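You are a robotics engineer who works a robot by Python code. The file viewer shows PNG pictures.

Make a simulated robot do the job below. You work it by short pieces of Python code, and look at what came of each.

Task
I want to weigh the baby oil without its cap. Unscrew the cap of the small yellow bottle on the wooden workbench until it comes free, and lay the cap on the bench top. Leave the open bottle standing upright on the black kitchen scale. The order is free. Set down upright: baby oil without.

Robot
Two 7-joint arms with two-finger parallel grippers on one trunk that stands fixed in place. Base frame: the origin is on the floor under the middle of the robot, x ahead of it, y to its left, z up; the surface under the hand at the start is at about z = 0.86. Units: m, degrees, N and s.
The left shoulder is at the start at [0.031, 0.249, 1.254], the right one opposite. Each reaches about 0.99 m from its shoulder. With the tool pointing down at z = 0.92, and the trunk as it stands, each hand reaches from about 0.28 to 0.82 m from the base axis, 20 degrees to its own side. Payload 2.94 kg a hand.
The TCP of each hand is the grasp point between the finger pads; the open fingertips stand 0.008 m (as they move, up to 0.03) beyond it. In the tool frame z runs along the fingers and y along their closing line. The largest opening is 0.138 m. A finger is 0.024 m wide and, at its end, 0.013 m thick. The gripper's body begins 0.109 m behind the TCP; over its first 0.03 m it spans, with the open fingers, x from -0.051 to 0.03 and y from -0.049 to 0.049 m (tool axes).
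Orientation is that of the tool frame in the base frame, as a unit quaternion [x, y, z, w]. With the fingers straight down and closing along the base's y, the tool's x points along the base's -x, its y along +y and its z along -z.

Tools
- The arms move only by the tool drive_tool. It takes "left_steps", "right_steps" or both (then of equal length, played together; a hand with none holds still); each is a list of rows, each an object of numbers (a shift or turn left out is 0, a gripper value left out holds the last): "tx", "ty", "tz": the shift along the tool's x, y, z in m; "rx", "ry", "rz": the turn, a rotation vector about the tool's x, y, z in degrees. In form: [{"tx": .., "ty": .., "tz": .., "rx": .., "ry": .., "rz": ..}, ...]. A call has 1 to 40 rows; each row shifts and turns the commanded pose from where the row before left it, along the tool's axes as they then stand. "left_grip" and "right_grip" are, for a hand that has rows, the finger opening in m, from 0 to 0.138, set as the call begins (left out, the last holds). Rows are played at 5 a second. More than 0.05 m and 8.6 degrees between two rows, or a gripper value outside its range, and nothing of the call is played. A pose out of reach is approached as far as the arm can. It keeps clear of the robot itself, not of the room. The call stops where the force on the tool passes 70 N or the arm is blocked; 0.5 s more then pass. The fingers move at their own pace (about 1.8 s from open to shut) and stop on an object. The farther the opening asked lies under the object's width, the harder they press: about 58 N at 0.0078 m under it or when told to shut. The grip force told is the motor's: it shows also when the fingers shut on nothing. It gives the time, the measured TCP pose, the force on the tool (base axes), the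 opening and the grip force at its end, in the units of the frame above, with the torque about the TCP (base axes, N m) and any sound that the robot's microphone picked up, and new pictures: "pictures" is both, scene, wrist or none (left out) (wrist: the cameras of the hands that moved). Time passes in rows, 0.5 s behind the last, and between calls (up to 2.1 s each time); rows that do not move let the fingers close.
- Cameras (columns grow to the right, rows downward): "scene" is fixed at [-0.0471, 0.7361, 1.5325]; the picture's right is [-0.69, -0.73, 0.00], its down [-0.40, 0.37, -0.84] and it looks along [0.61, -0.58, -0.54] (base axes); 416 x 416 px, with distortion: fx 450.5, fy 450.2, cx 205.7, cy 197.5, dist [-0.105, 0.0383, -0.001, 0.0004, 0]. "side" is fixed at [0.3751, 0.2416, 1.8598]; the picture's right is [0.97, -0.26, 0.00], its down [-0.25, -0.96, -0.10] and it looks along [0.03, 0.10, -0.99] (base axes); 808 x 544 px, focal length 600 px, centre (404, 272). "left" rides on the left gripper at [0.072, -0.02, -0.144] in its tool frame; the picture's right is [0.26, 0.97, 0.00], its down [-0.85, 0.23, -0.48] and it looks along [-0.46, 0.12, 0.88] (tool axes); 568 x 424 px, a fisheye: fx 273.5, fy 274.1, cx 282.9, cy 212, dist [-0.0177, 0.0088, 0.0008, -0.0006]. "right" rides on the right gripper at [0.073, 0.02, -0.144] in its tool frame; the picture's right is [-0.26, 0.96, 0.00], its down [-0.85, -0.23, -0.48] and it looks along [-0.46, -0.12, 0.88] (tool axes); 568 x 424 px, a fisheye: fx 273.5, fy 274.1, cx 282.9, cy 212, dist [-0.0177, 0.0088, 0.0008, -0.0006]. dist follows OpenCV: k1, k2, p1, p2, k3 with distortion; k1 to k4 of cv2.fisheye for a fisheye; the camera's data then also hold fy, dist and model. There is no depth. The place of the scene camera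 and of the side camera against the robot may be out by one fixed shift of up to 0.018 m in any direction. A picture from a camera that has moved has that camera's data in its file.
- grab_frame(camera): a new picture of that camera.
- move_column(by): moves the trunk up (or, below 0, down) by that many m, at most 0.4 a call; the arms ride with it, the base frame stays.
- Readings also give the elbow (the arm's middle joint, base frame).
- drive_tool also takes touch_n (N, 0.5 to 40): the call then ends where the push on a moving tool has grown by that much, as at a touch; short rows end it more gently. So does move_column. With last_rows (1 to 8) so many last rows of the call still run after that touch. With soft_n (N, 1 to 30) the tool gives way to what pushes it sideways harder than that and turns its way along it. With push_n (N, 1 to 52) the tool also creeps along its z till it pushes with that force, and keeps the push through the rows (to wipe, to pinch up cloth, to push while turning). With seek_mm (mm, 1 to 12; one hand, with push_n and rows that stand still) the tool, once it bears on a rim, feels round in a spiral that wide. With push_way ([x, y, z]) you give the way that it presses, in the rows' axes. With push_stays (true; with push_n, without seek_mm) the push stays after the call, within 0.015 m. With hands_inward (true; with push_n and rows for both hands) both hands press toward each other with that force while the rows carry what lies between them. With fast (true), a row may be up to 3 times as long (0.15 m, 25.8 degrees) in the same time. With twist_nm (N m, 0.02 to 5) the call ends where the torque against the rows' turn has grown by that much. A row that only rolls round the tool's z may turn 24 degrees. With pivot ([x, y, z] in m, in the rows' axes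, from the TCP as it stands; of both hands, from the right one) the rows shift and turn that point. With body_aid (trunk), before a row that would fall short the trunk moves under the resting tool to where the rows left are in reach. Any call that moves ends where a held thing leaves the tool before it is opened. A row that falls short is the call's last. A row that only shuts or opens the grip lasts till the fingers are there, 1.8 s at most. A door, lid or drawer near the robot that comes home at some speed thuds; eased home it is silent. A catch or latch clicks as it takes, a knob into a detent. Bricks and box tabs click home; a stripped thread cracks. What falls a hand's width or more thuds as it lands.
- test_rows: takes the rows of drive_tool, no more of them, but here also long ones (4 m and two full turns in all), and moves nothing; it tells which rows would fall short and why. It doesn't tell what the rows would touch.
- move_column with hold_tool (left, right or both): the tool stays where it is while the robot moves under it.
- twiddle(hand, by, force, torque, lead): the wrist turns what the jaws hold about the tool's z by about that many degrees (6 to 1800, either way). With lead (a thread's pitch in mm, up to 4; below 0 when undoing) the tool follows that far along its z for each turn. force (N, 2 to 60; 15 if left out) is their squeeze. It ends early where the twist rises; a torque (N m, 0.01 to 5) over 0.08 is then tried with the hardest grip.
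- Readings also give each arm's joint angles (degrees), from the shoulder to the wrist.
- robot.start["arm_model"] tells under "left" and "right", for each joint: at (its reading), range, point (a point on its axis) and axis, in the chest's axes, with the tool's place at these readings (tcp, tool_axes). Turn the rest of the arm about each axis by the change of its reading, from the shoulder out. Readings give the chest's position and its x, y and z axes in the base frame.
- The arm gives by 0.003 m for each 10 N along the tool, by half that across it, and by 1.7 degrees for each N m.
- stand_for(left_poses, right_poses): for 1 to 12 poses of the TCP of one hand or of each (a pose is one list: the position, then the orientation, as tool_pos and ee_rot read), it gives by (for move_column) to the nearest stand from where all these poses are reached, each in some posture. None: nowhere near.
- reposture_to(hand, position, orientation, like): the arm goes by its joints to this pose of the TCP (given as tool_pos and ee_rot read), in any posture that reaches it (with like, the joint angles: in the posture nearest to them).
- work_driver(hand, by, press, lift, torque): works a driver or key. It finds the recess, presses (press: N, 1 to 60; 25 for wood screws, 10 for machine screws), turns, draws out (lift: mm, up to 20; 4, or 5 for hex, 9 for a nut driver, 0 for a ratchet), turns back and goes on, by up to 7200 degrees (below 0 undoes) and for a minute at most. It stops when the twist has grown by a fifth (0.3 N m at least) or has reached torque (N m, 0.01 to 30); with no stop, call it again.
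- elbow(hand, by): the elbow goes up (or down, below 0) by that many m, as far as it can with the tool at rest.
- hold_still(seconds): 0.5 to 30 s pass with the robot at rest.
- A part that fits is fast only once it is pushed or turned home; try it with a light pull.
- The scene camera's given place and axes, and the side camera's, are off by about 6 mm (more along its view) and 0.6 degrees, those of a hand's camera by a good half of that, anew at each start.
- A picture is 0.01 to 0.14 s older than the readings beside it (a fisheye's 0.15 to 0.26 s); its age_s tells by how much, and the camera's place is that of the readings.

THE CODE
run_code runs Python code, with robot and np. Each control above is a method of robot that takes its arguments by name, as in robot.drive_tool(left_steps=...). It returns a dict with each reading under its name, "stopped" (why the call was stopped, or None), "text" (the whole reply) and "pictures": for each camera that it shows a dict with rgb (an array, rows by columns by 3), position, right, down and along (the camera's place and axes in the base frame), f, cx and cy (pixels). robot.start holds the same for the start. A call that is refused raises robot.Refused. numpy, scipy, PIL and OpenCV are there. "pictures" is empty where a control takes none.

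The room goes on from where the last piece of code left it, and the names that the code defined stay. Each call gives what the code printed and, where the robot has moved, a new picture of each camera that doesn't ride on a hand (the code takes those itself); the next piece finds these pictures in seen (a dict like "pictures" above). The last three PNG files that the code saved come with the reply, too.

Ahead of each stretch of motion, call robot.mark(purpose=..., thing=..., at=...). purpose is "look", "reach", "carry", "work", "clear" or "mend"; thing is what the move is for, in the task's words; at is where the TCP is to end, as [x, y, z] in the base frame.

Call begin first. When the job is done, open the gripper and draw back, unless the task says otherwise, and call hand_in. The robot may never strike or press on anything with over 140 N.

Request:
begin()

```text
The code runs in /workdir/runs/start0.
time: 0.0
left_tool_pos: [0.4605, 0.5364, 1.2483]
left_ee_rot: [0.0, 1.0, 0.0, 0.0]
left_force: [-0.3, -0.7, -0.4]
left_wrist_torque: [0.02, 0.01, -0.01]
left_gripper_width: 0.1378
left_grasp_force: 0.0
left_joint angles: [-12.8, 128.7, 23.2, 95.3, 128.0, -90.2, 14.7]
left_elbow: [0.1042, 0.5342, 1.4832]
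right_tool_pos: [0.5037, 0.0817, 1.1405]
right_ee_rot: [0.0, 1.0, 0.001, -0.001]
right_force: [-0.7, 0.3, 0.0]
right_wrist_torque: [0.01, 0.0, -0.03]
right_gripper_width: 0.1379
right_grasp_force: 0.0
right_joint angles: [100.3, 27.5, -68.5, 77.4, -81.2, 97.6, -108.5]
right_elbow: [0.4283, -0.2548, 1.3485]
trunk travel left (down, up): [-0.425, 0.309]
chest position: [0.0166, 0.0006, 1.2545]
chest axes: [[0.999, -0.0002, -0.045], [0.0002, 1.0, -0.0004], [0.045, 0.0004, 0.999]]
at 0 s; pictures: scene, side
```

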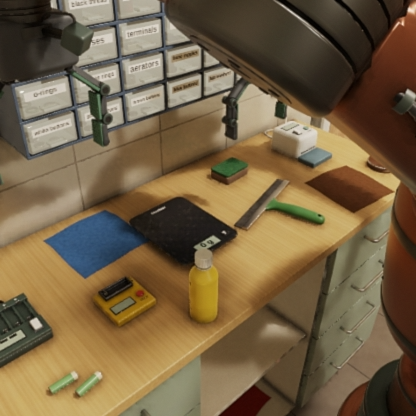

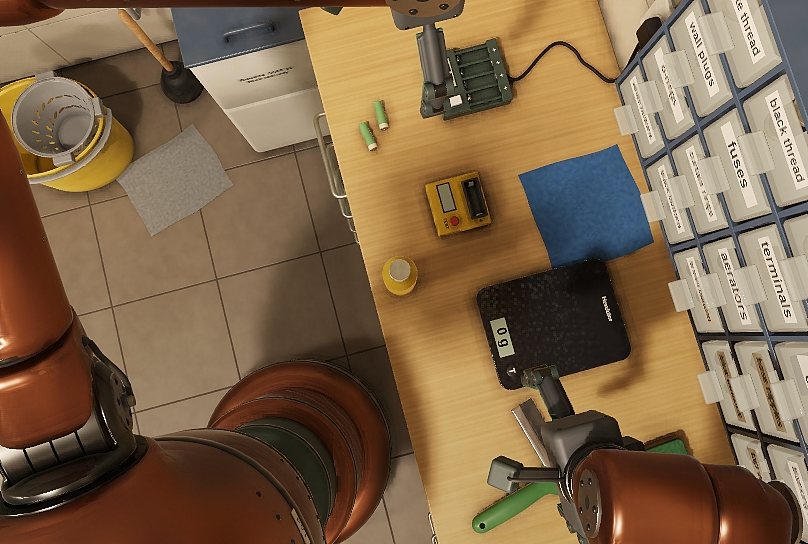

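```python
import cv2, json
from PIL import Image
print(robot.start.keys())
for k,v in robot.start.items():
    if k not in ('pictures','text'): print(k, v)
P={}
for c in ['scene','side','left','right']:
    r=robot.grab_frame(camera=c)
    p=r['pictures'][c]; P[c]=p
    print(c,{k:v for k,v in p.items() if k!='rgb'})
Image.fromarray(P['left']['rgb']).resize((1136,848),Image.LANCZOS).save('l.png')
Image.fromarray(P['right']['rgb']).resize((1136,848),Image.LANCZOS).save('r.png')
Image.fromarray(P['scene']['rgb']).resize((1248,1248),Image.LANCZOS).save('s.png')
```

```text
dict_keys(['stopped', 'text', 'time', 'left_tool_pos', 'left_ee_rot', 'left_force', 'left_wrist_torque', 'left_gripper_width', 'left_grasp_force', 'left_joint angles', 'left_elbow', 'right_tool_pos', 'right_ee_rot', 'right_force', 'right_wrist_torque', 'right_gripper_width', 'right_grasp_force', 'right_joint angles', 'right_elbow', 'trunk travel left (down, up)', 'chest position', 'chest axes', 'pictures', 'arm_model'])
stopped None
time 0.0
left_tool_pos [0.4605, 0.5364, 1.2483]
left_ee_rot [0.0, 1.0, 0.0, 0.0]
left_force [-0.3, -0.7, -0.4]
left_wrist_torque [0.02, 0.01, -0.01]
left_gripper_width 0.1378
left_grasp_force 0.0
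left_joint angles [-12.8, 128.7, 23.2, 95.3, 128.0, -90.2, 14.7]
left_elbow [0.1042, 0.5342, 1.4832]
right_tool_pos [0.5037, 0.0817, 1.1405]
right_ee_rot [0.0, 1.0, 0.001, -0.001]
right_force [-0.7, 0.3, 0.0]
right_wrist_torque [0.01, 0.0, -0.03]
right_gripper_width 0.1379
right_grasp_force 0.0
right_joint angles [100.3, 27.5, -68.5, 77.4, -81.2, 97.6, -108.5]
right_elbow [0.4283, -0.2548, 1.3485]
trunk travel left (down, up) [-0.425, 0.309]
chest position [0.0166, 0.0006, 1.2545]
chest axes [[0.999, -0.0002, -0.045], [0.0002, 1.0, -0.0004], [0.045, 0.0004, 0.999]]
arm_model {'left': {'at': [-12.83, 128.68, 23.2, 95.28, 127.96, -90.21, 14.74], 'range': [[-66.0, 170.0], [-23.0, 147.0], [-147.0, 147.0], [2.0, 144.0], [-164.0, 164.0], [-115.0, 115.0], [-172.0, 172.0]], 'point': [[0.0196, 0.1744, 0.0002], [0.0147, 0.2482, 0.0007], [0.0238, 0.3361, 0.07], [0.0761, 0.5355, 0.2349], [0.1883, 0.5316, 0.2598], [0.432, 0.5351, 0.2716], [0.4344, 0.5351, 0.2167]], 'axis': [[0.0001, -0.9552, -0.2959], [0.9751, 0.0657, -0.2118], [-0.0811, -0.783, -0.6166], [0.1945, 0.5944, -0.7803], [-0.9659, 0.2545, -0.0469], [-0.2542, -0.9671, -0.0117], [-0.0448, -0.0003, 0.999]], 'slides': [False, False, False, False, False, False, False], 'tcp': [0.4435, 0.5352, 0.0149], 'tool_axes': [[-0.999, 0.0, -0.0448], [0.0, 1.0, 0.0003], [0.0448, 0.0003, -0.999]]}, 'right': {'at': [100.26, 27.47, -68.53, 77.36, -81.16, 97.64, -108.47], 'range': [[-66.0, 170.0], [-23.0, 147.0], [-147.0, 147.0], [2.0, 144.0], [-164.0, 164.0], [-115.0, 115.0], [-172.0, 172.0]], 'point': [[0.0196, -0.1755, 0.0], [0.0411, -0.2418, 0.0246], [0.1498, -0.2552, 0.0493], [0.4067, -0.2549, 0.1103], [0.4699, -0.1615, 0.1328], [0.4802, 0.0801, 0.1649], [0.4826, 0.0802, 0.1099]], 'axis': [[-0.0001, -0.9555, 0.2951], [0.1784, -0.2904, -0.9401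], [0.9681, -0.1188, 0.2204], [-0.2304, -0.0773, 0.97], [0.3077, 0.9399, 0.148], [-0.9476, 0.3168, -0.0414], [0.0441, 0.0014, -0.999]], 'slides': [False, False, False, False, False, False, False], 'tcp': [0.4915, 0.0805, -0.0919], 'tool_axes': [[-0.999, -0.0001, -0.0441], [-0.0002, 1.0, 0.0014], [0.0441, 0.0014, -0.999]]}}
scene {'position': array([-0.0471,  0.7361,  1.5325]), 'right': array([-0.6872, -0.7265,  0.    ]), 'down': array([-0.3958,  0.3743, -0.8386]), 'along': array([ 0.6092, -0.5763, -0.5448]), 'f': 450.5, 'cx': 205.7, 'cy': 197.5, 'fy': 450.2, 'dist': array([-0.105 ,  0.0383, -0.001 ,  0.0004,  0.    ]), 'model': 'radial', 'age_s': 0.091}
side {'position': array([0.3751, 0.2416, 1.8598]), 'right': array([ 0.9666, -0.2563,  0.    ]), 'down': array([-0.2549, -0.9612, -0.105 ]), 'along': array([ 0.0269,  0.1015, -0.9945]), 'f': 600.2, 'cx': 404.0, 'cy': 272.0, 'age_s': 0.102}
left {'position': array([0.3885, 0.5179, 1.394 ]), 'right': array([-2.636e-01,  9.646e-01, -3.000e-04]), 'down': array([0.848 , 0.2319, 0.4765]), 'along': array([ 0.4598,  0.1253, -0.8792]), 'f': 273.5, 'cx': 282.9, 'cy': 212.0, 'fy': 274.1, 'dist': array([-0.0177,  0.0088,  0.0008, -0.0006]), 'model': 'fisheye', 'age_s': 0.249}
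right {'position': array([0.4328, 0.1025, 1.284 ]), 'right': array([ 2.622e-01,  9.650e-01, -2.000e-04]), 'down': array([ 0.8495, -0.2308,  0.4745]), 'along': array([ 0.4578, -0.1246, -0.8803]), 'f': 273.5, 'cx': 282.9, 'cy': 212.0, 'fy': 274.1, 'dist': array([-0.0177,  0.0088,  0.0008, -0.0006]), 'model': 'fisheye', 'age_s': 0.174}
at 0 s; pictures: l.png, r.png, s.png
```

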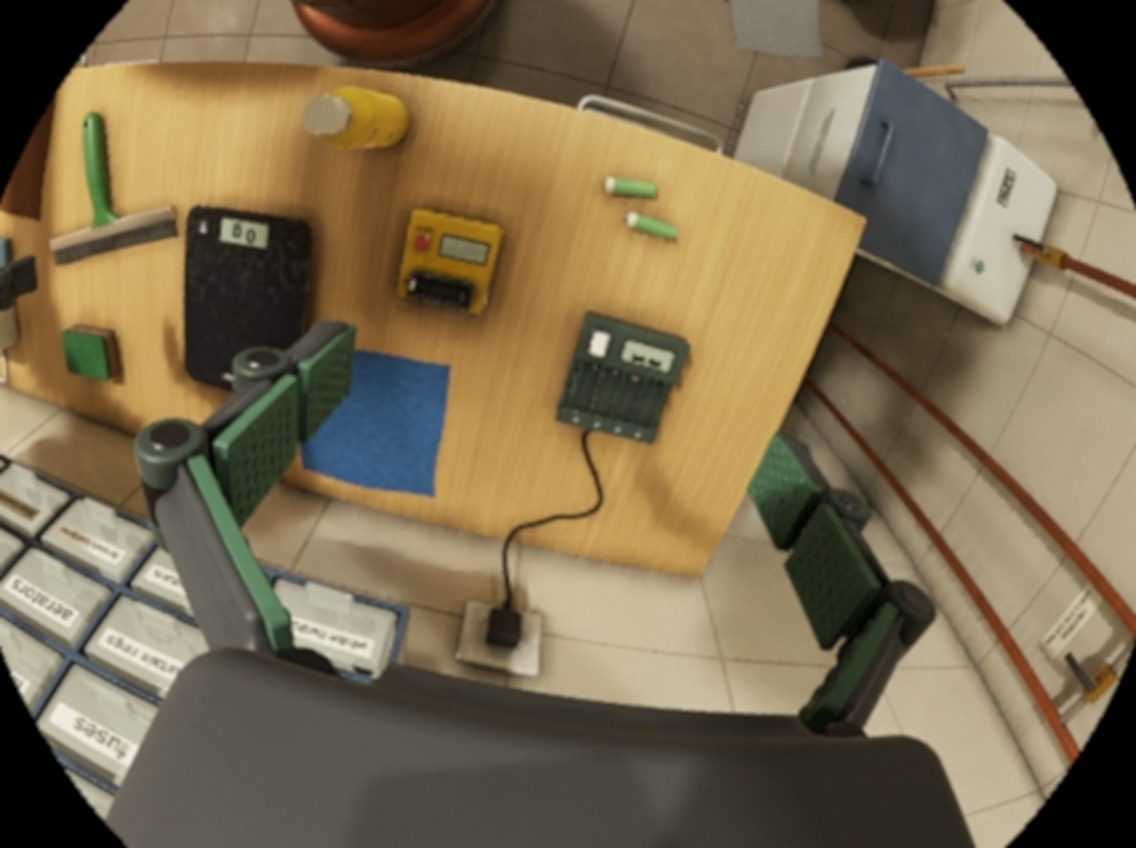

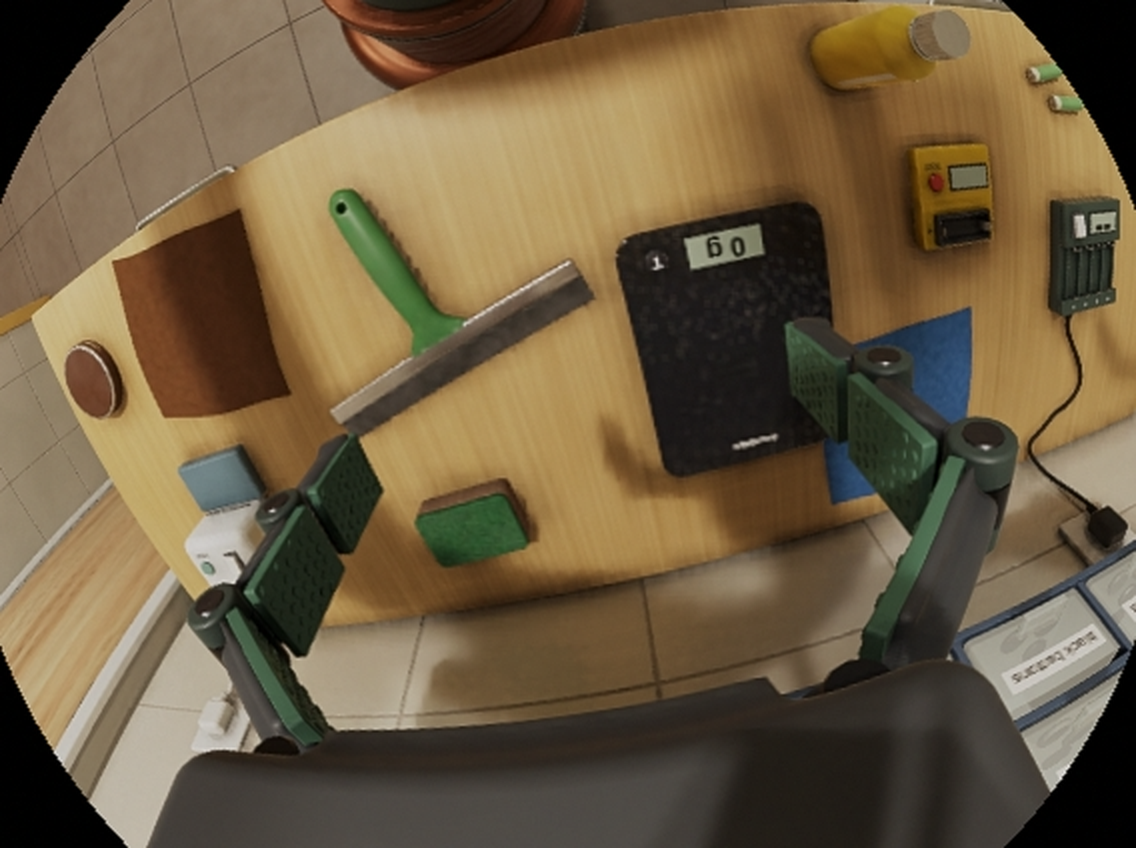

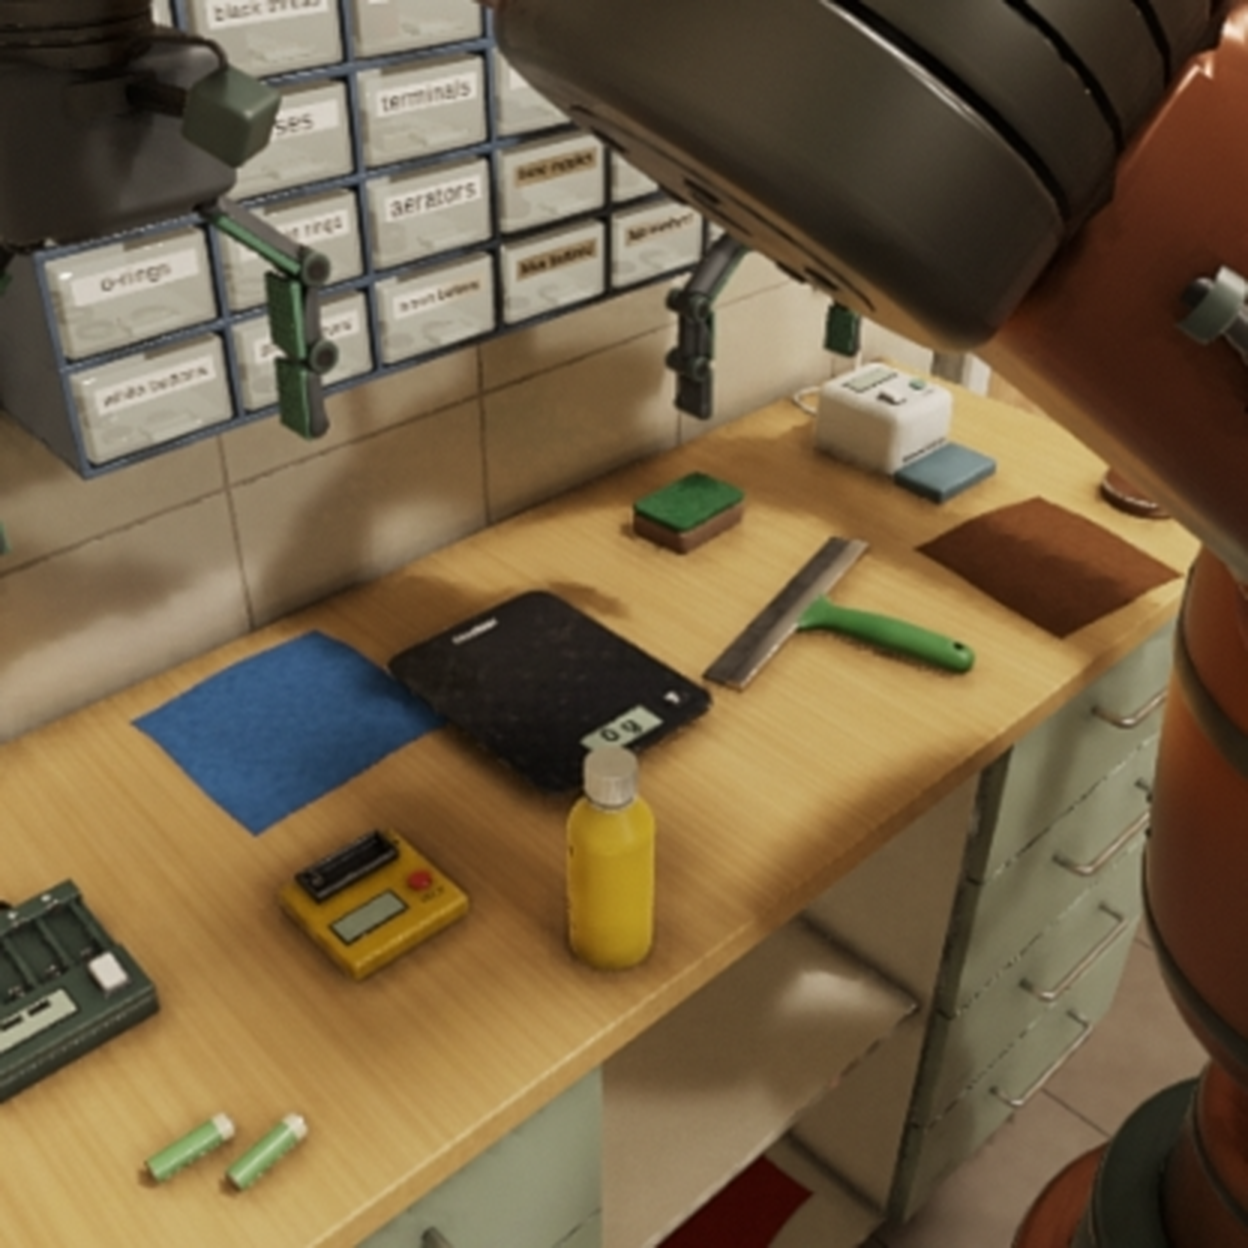

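```python
from scipy.spatial.transform import Rotation as Rot
def camR(p): 
    R=np.array([p['right'],p['down'],p['along']],float)
    u,s,vt=np.linalg.svd(R); return u@vt
def K(p): return np.array([[p['f'],0,p['cx']],[0,p.get('fy',p['f']),p['cy']],[0,0,1.]])
def proj(p,X):
    X=np.atleast_2d(np.array(X,float)); Y=(X-p['position'])@camR(p).T
    m=p.get('model')
    if m=='fisheye':
        r=np.hypot(Y[:,0],Y[:,1]); th=np.arctan2(r,Y[:,2]); d=p['dist']
        td=th*(1+d[0]*th**2+d[1]*th**4+d[2]*th**6+d[3]*th**8)
        s=td/np.maximum(r,1e-12)
        return np.c_[p['f']*Y[:,0]*s+p['cx'],p['fy']*Y[:,1]*s+p['cy']]
    d=np.array(p['dist'],float) if m else np.zeros(5)
    return cv2.projectPoints(Y,np.zeros(3),np.zeros(3),K(p),d)[0].reshape(-1,2)
def ray(p,uv):
    uv=np.array(uv,float).reshape(1,1,2); m=p.get('model')
    if m=='fisheye':
        x=(uv[0,0,0]-p['cx'])/p['f']; y=(uv[0,0,1]-p['cy'])/p['fy']; td=np.hypot(x,y); th=td; d=p['dist']
        for i in range(20): th=td/(1+d[0]*th**2+d[1]*th**4+d[2]*th**6+d[3]*th**8)
        v=np.array([x/td*np.sin(th),y/td*np.sin(th),np.cos(th)])
    else:
        d=np.array(p['dist'],float) if m else np.zeros(5)
        n=cv2.undistortPoints(uv,K(p),d).ravel(); v=np.array([n[0],n[1],1.])
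    v=camR(p).T@v; return v/np.linalg.norm(v)
def onz(p,uv,z):
    v=ray(p,uv); o=np.array(p['position']); return o+v*(z-o[2])/v[2]
def tri(obs):
    A=np.zeros((3,3)); b=np.zeros(3)
    for p,uv in obs:
        v=ray(p,uv); M=np.eye(3)-np.outer(v,v); A+=M; b+=M@p['position']
    X=np.linalg.solve(A,b)
    return X,[np.round(proj(p,X)[0]-uv,1) for p,uv in obs]
def crop(p,c,h,s,name=None,pts=None,grid=True):
    x0=int(c[0]-h);y0=int(c[1]-h)
    im=Image.fromarray(p['rgb']).crop((x0,y0,x0+2*h,y0+2*h)).resize((2*h*s,2*h*s),Image.BICUBIC)
    a=np.array(im).copy()
    if grid:
        for x in range(x0,x0+2*h):
            if x%10==0:
                X=int((x-x0+.5)*s); cv2.line(a,(X,0),(X,8),(255,255,255),1); cv2.putText(a,str(x),(X-12,20),0,0.35,(255,255,255),1)
        for y in range(y0,y0+2*h):
            if y%10==0:
                Y=int((y-y0+.5)*s); cv2.line(a,(0,Y),(8,Y),(255,255,255),1); cv2.putText(a,str(y),(10,Y+4),0,0.35,(255,255,255),1)
    if pts is not None:
        for q in pts: cv2.circle(a,(int((q[0]-x0+.5)*s),int((q[1]-y0+.5)*s)),1,(255,0,0),-1)
    if name: Image.fromarray(a).save(name)
    return a
a=crop(P['scene'],(204,286),50,7); b=crop(P['side'],(400,275),50,7)
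Image.fromarray(np.hstack([a,b])).save('a.png')
a=crop(P['left'],(178,60),50,7); b=crop(P['right'],(445,40),50,7)
Image.fromarray(np.hstack([a,b])).save('b.png')
print(tri([(P['scene'],(203,255)),(P['side'],(400,269)),(P['left'],(162,58)),(P['right'],(474,17))]))
```

```text
(array([0.39359616, 0.33300742, 1.01647826]), [array([-3.1,  4.2]), array([0.1, 0.2]), array([-6.3, -1.1]), array([2.1, 0.3])])
at 0 s; pictures: a.png, b.png
```

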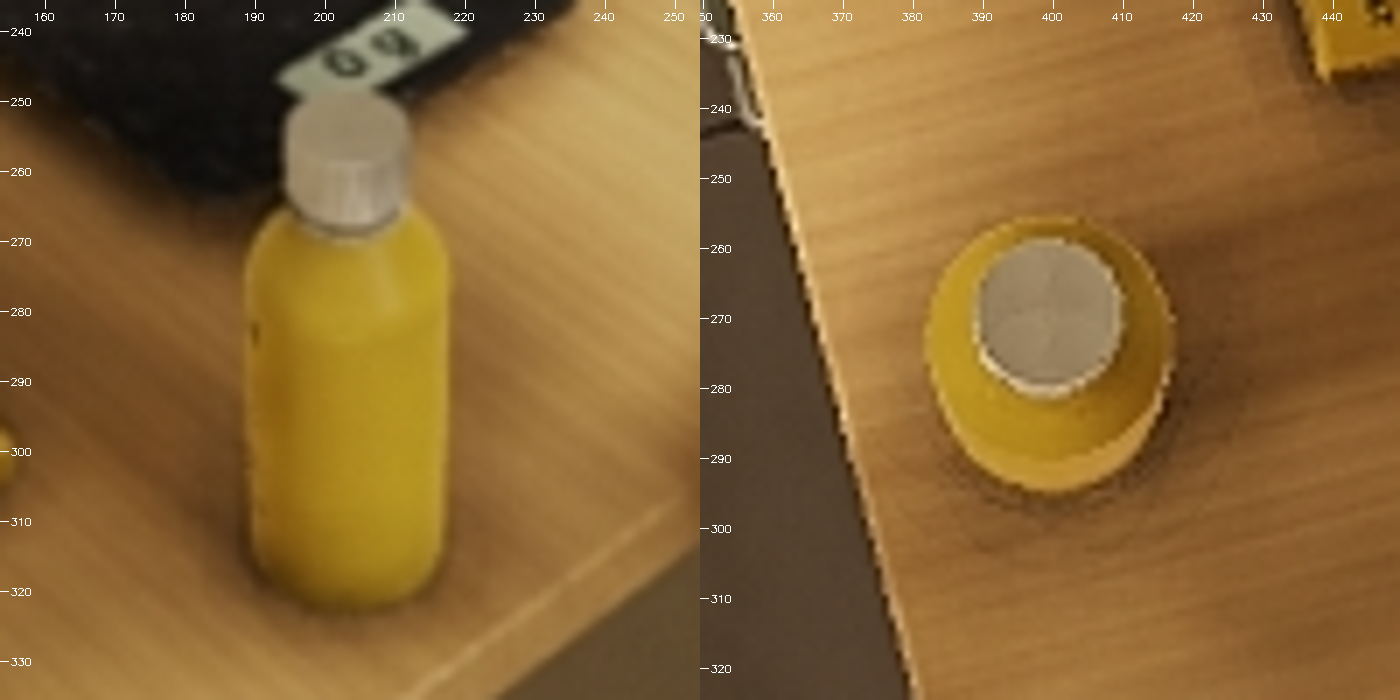

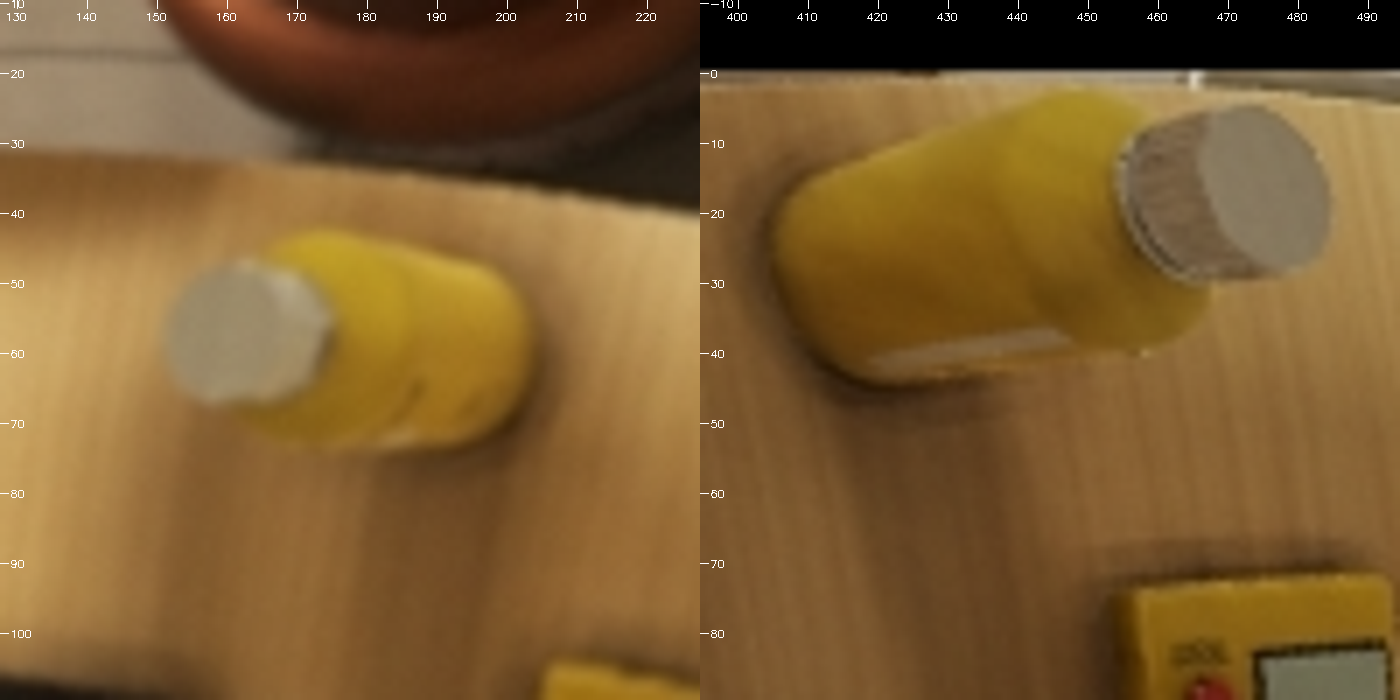

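```python
def big(p,box,s,name):
    x0,y0,x1,y1=box
    a=np.array(Image.fromarray(p['rgb']).crop(box).resize(((x1-x0)*s,(y1-y0)*s),Image.BICUBIC)).copy()
    for x in range(x0,x1):
        if x%20==0:
            X=int((x-x0+.5)*s); cv2.line(a,(X,0),(X,8),(255,255,255),1); cv2.putText(a,str(x),(X-12,20),0,0.4,(255,255,255),1)
    for y in range(y0,y1):
        if y%20==0:
            Y=int((y-y0+.5)*s); cv2.line(a,(0,Y),(8,Y),(255,255,255),1); cv2.putText(a,str(y),(10,Y+4),0,0.4,(255,255,255),1)
    Image.fromarray(a).save(name)
big(P['side'],(340,80,680,440),4,'a.png')
big(P['left'],(0,20,360,270),4,'b.png')
big(P['right'],(208,0,568,270),4,'c.png')
```

```text
at 0 s; pictures: a.png, b.png, c.png
```

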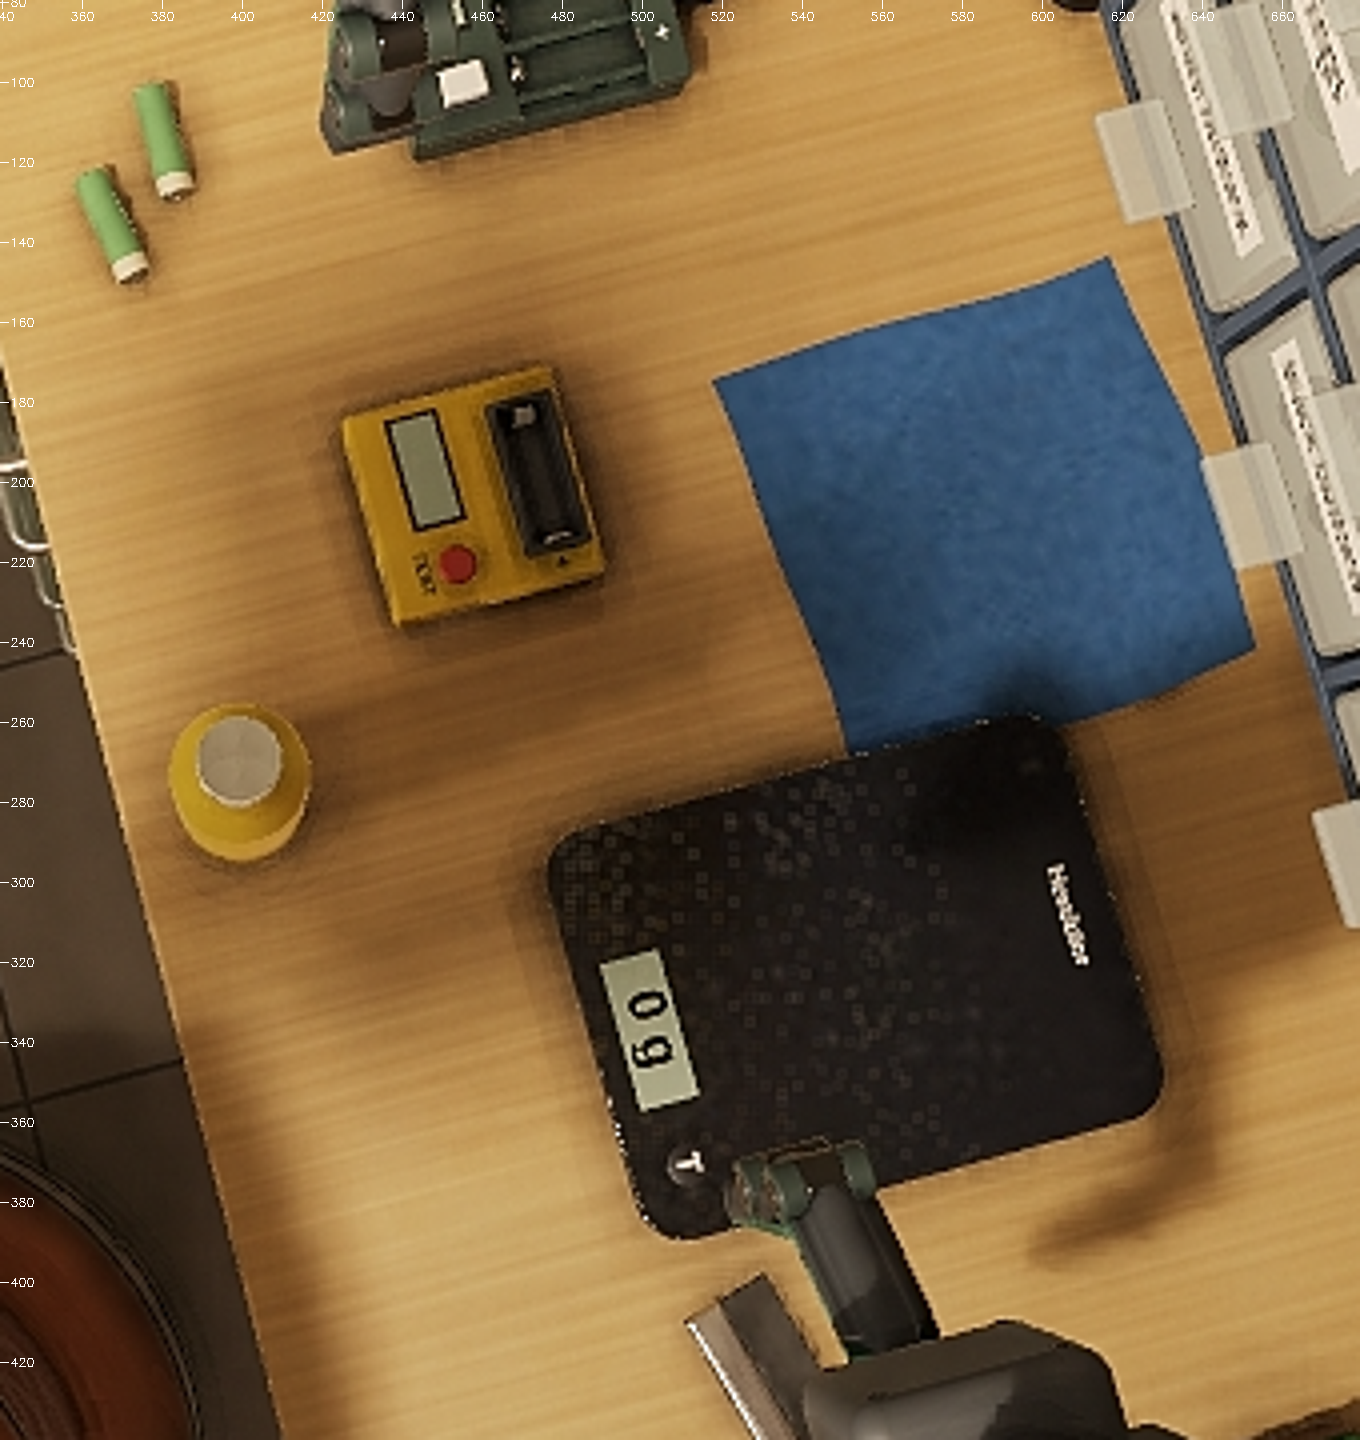

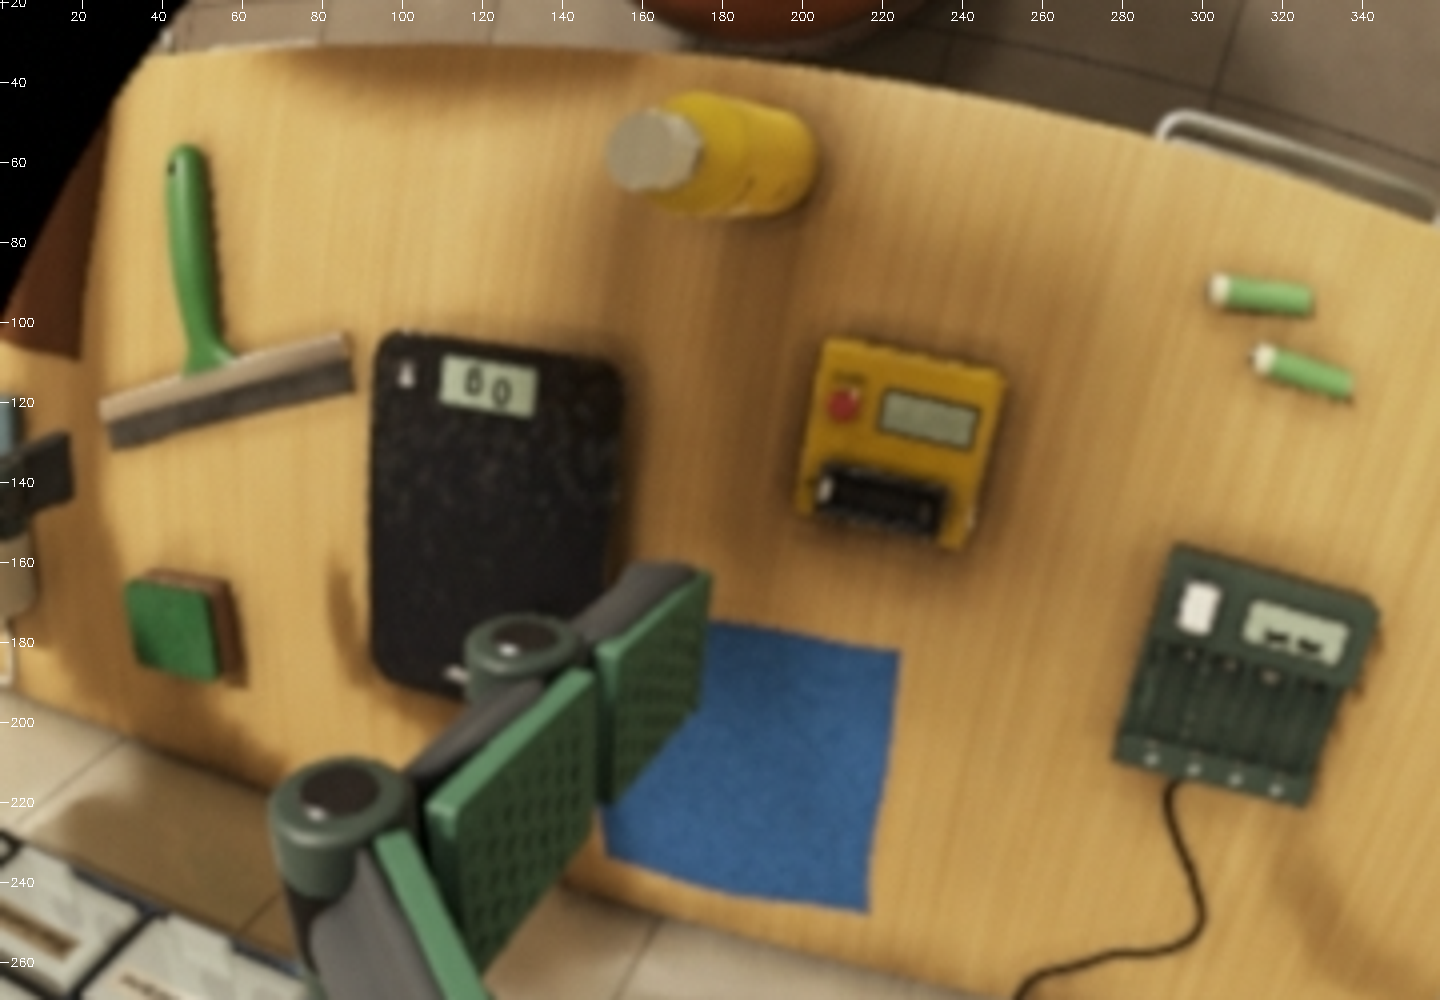

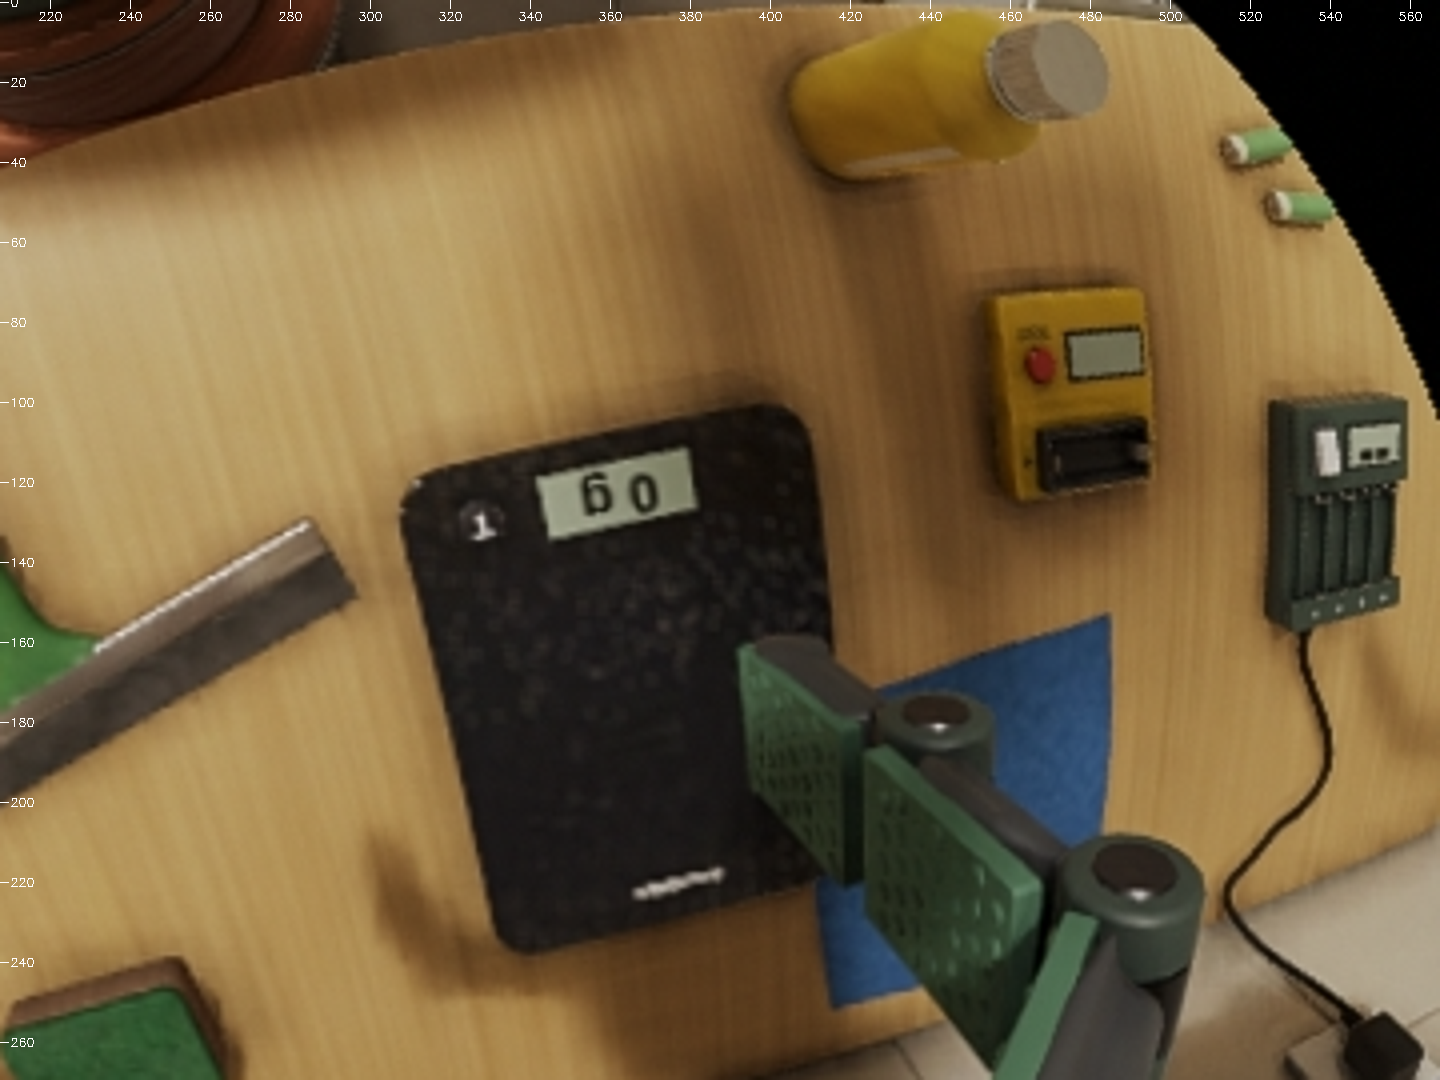

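```python
from scipy.optimize import least_squares
raw={'side':((340,80),4,dict(red=(457,564),dA=(600,963),dB=(657,949),dC=(699,1096),dD=(642,1111),c1=(713,380),c2=(1109,257),c3=(1256,648),b1=(130,266),b2=(175,184),sw=(463,83),sq=(765,1274),logo=(1067,915),td=(426,470))),
'left':((0,20),4,dict(red=(843,405),dA=(537,365),dB=(533,418),dC=(440,402),dD=(444,355),c1=(900,651),c2=(869,912),c3=(606,853),b1=(1220,290),b2=(1265,358),sw=(1198,607),sq=(354,391),td=(928,420))),
'right':((208,0),4,dict(red=(1042,364),dA=(690,447),dB=(697,509),dC=(548,541),dD=(536,477),c1=(1110,614),c3=(833,1009),b1=(1237,149),b2=(1280,207),sw=(1328,452),sq=(357,595),logo=(678,883),td=(1105,353))),
'scene':((0,0),3,dict(red=(420,880),dB=(581,742),dC=(640,704),dD=(662,722),c1=(256,835),c2=(133,721),c3=(314,630),b1=(296,1126),b2=(223,1127),sw=(108,972),sq=(705,677),logo=(474,631),td=(369,917)))}
OBS={c:{k:np.array(v)/s-.5+np.array(o) for k,v in d.items()} for c,(o,s,d) in raw.items()}
for c,uv in dict(scene=(203.3,254.3),side=(399.5,269),left=(160.3,57),right=(475.2,16.8)).items(): OBS[c]['cap']=np.array(uv)
names=sorted({k for d in OBS.values() for k in d}); cams=list(OBS)
X0=np.array([tri([(P[c],OBS[c][n]) for c in cams if n in OBS[c]])[0] for n in names])
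def adj(p,d):
    q=dict(p); R=Rot.from_rotvec(d[3:]).as_matrix(); q['position']=p['position']+d[:3]
    for k in ('right','down','along'): q[k]=R@p[k]
    return q
def res(x):
    D=x[:24].reshape(4,6); S=x[24:27]; X=x[27:].reshape(-1,3); r=[]
    for i,c in enumerate(cams):
        d=D[i].copy(); fixed=c in('side','scene')
        if fixed: d[:3]+=S
        q=adj(P[c],d)
        ns=list(OBS[c]); r+=list(((proj(q,X[[names.index(n) for n in ns]])-np.array([OBS[c][n] for n in ns]))/0.5).ravel())
        r+=list(D[i,:3]/(0.004 if fixed else 0.002))+list(D[i,3:]/np.radians(0.4 if fixed else 0.25))
    r+=list(S/0.009)
    return np.array(r)
sol=least_squares(res,np.r_[np.zeros(27),X0.ravel()],x_scale=0.001)
D=sol.x[:24].reshape(4,6);S=sol.x[24:27];X=sol.x[27:].reshape(-1,3)
print(sol.cost,S); print(cams); print(np.round(D[:,:3],4),np.round(np.degrees(D[:,3:]),2))
for n,x in zip(names,X): print(n,np.round(x,4))
CD={c:D[i]+(np.r_[S,0,0,0] if c in('side','scene') else 0) for i,c in enumerate(cams)}
Q={c:adj(P[c],CD[c]) for c in cams}
cov=np.linalg.inv(sol.jac.T@sol.jac); i=names.index('cap'); print(np.sqrt(np.diag(cov))[27+3*i:30+3*i])
```

```text
19.652199562559304 [ 0.00356777  0.00449093 -0.0097362 ]
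['side', 'left', 'right', 'scene']
[[-0.0017  0.0012  0.0009]
 [-0.0009  0.0003  0.0015]
 [ 0.0007 -0.0005 -0.001 ]
 [ 0.0024 -0.0003 -0.0028]] [[-0.17  0.08 -0.15]
 [-0.09 -0.13  0.08]
 [ 0.08  0.03 -0.15]
 [ 0.18  0.51  0.3 ]]
b1 [0.406  0.5637 0.8696]
b2 [0.4331 0.594  0.8685]
c1 [0.6305 0.4548 0.863 ]
c2 [0.8058 0.4623 0.8644]
c3 [0.8168 0.287  0.8623]
cap [0.3935 0.3365 1.01  ]
dA [0.5145 0.2325 0.8794]
dB [0.54   0.2319 0.8776]
dC [0.5397 0.1705 0.8799]
dD [0.5151 0.1709 0.8782]
logo [0.7032 0.2022 0.8795]
red [0.503  0.4044 0.8806]
sq [0.5471 0.0936 0.8635]
sw [0.557  0.5963 0.8919]
td [0.5018 0.4462 0.8766]
[0.00175437 0.00188909 0.00268728]
at 0 s; pictures: none, as the robot has not moved
```

```python
def circ(c,r,z,n=40): 
    t=np.linspace(0,2*np.pi,n,endpoint=False); return np.c_[c[0]+r*np.cos(t),c[1]+r*np.sin(t),np.full(n,z)]
B=np.array([0.3935,0.3365])
prof=[(0.0147,1.010),(0.0147,0.992),(0.0255,0.964),(0.0255,0.864)]
pts=np.vstack([circ(B,r,z) for r,z in prof])
a=crop(Q['scene'],(204,286),50,7,pts=proj(Q['scene'],pts)); b=crop(Q['side'],(400,275),50,7,pts=proj(Q['side'],pts))
Image.fromarray(np.hstack([a,b])).save('a.png')
a=crop(Q['left'],(178,60),50,7,pts=proj(Q['left'],pts)); b=crop(Q['right'],(445,40),50,7,pts=proj(Q['right'],pts))
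Image.fromarray(np.hstack([a,b])).save('b.png')
f=lambda X,Y:(X/4-.5+340,Y/4-.5+80)
for n,uv in dict(s_front=(590,1030),s_front2=(556,900),s_left=(780,775),s_back=(1120,910),s_right=(1000,1158)).items(): print(n,onz(Q['side'],f(*uv),0.879))
for n,uv in dict(edge1=(0,340),edge2=(287,1440),t1=(343,416),t2=(397,628),t3=(606,574),t4=(552,367),sq=(685,1320)).items(): print(n,onz(Q['side'],f(*uv),0.862))
print('cab', tri([(Q['scene'],(88/3,474/3)),(Q['left'],(377/2,680/2))]), tri([(Q['scene'],(88/3,474/3)),(Q['left'],(408/2,607/2))]),tri([(Q['scene'],(88/3,474/3)),(Q['side'],(614,81))]))
```

```text
s_front [0.50405027 0.20740126 0.879     ]
s_front2 [0.50501056 0.26129571 0.879     ]
s_left [0.60681041 0.28664742 0.879     ]
s_back [0.72425128 0.19835518 0.879     ]
s_right [0.64868393 0.11590919 0.879     ]
edge1 [0.34471959 0.54959587 0.862     ]
edge2 [0.34374801 0.08036151 0.862     ]
t1 [0.47589378 0.48054825 0.862     ]
t2 [0.47397661 0.38773535 0.862     ]
t3 [0.56429861 0.38713291 0.862     ]
t4 [0.56646883 0.47807871 0.862     ]
sq [0.51161612 0.08451377 0.862     ]
cab (array([0.84912299, 0.44852997, 1.082302  ]), [array([-8.6, -9.6]), array([ -1.7, -13.2])]) (array([0.70784392, 0.48367967, 1.12817087]), [array([-0.2, -0.1]), array([-0.2, -0.3])]) (array([0.71188595, 0.48272468, 1.12636164]), [array([-0.5, -0.2]), array([-0.3,  0.7])])
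at 0 s; pictures: a.png, b.png
```

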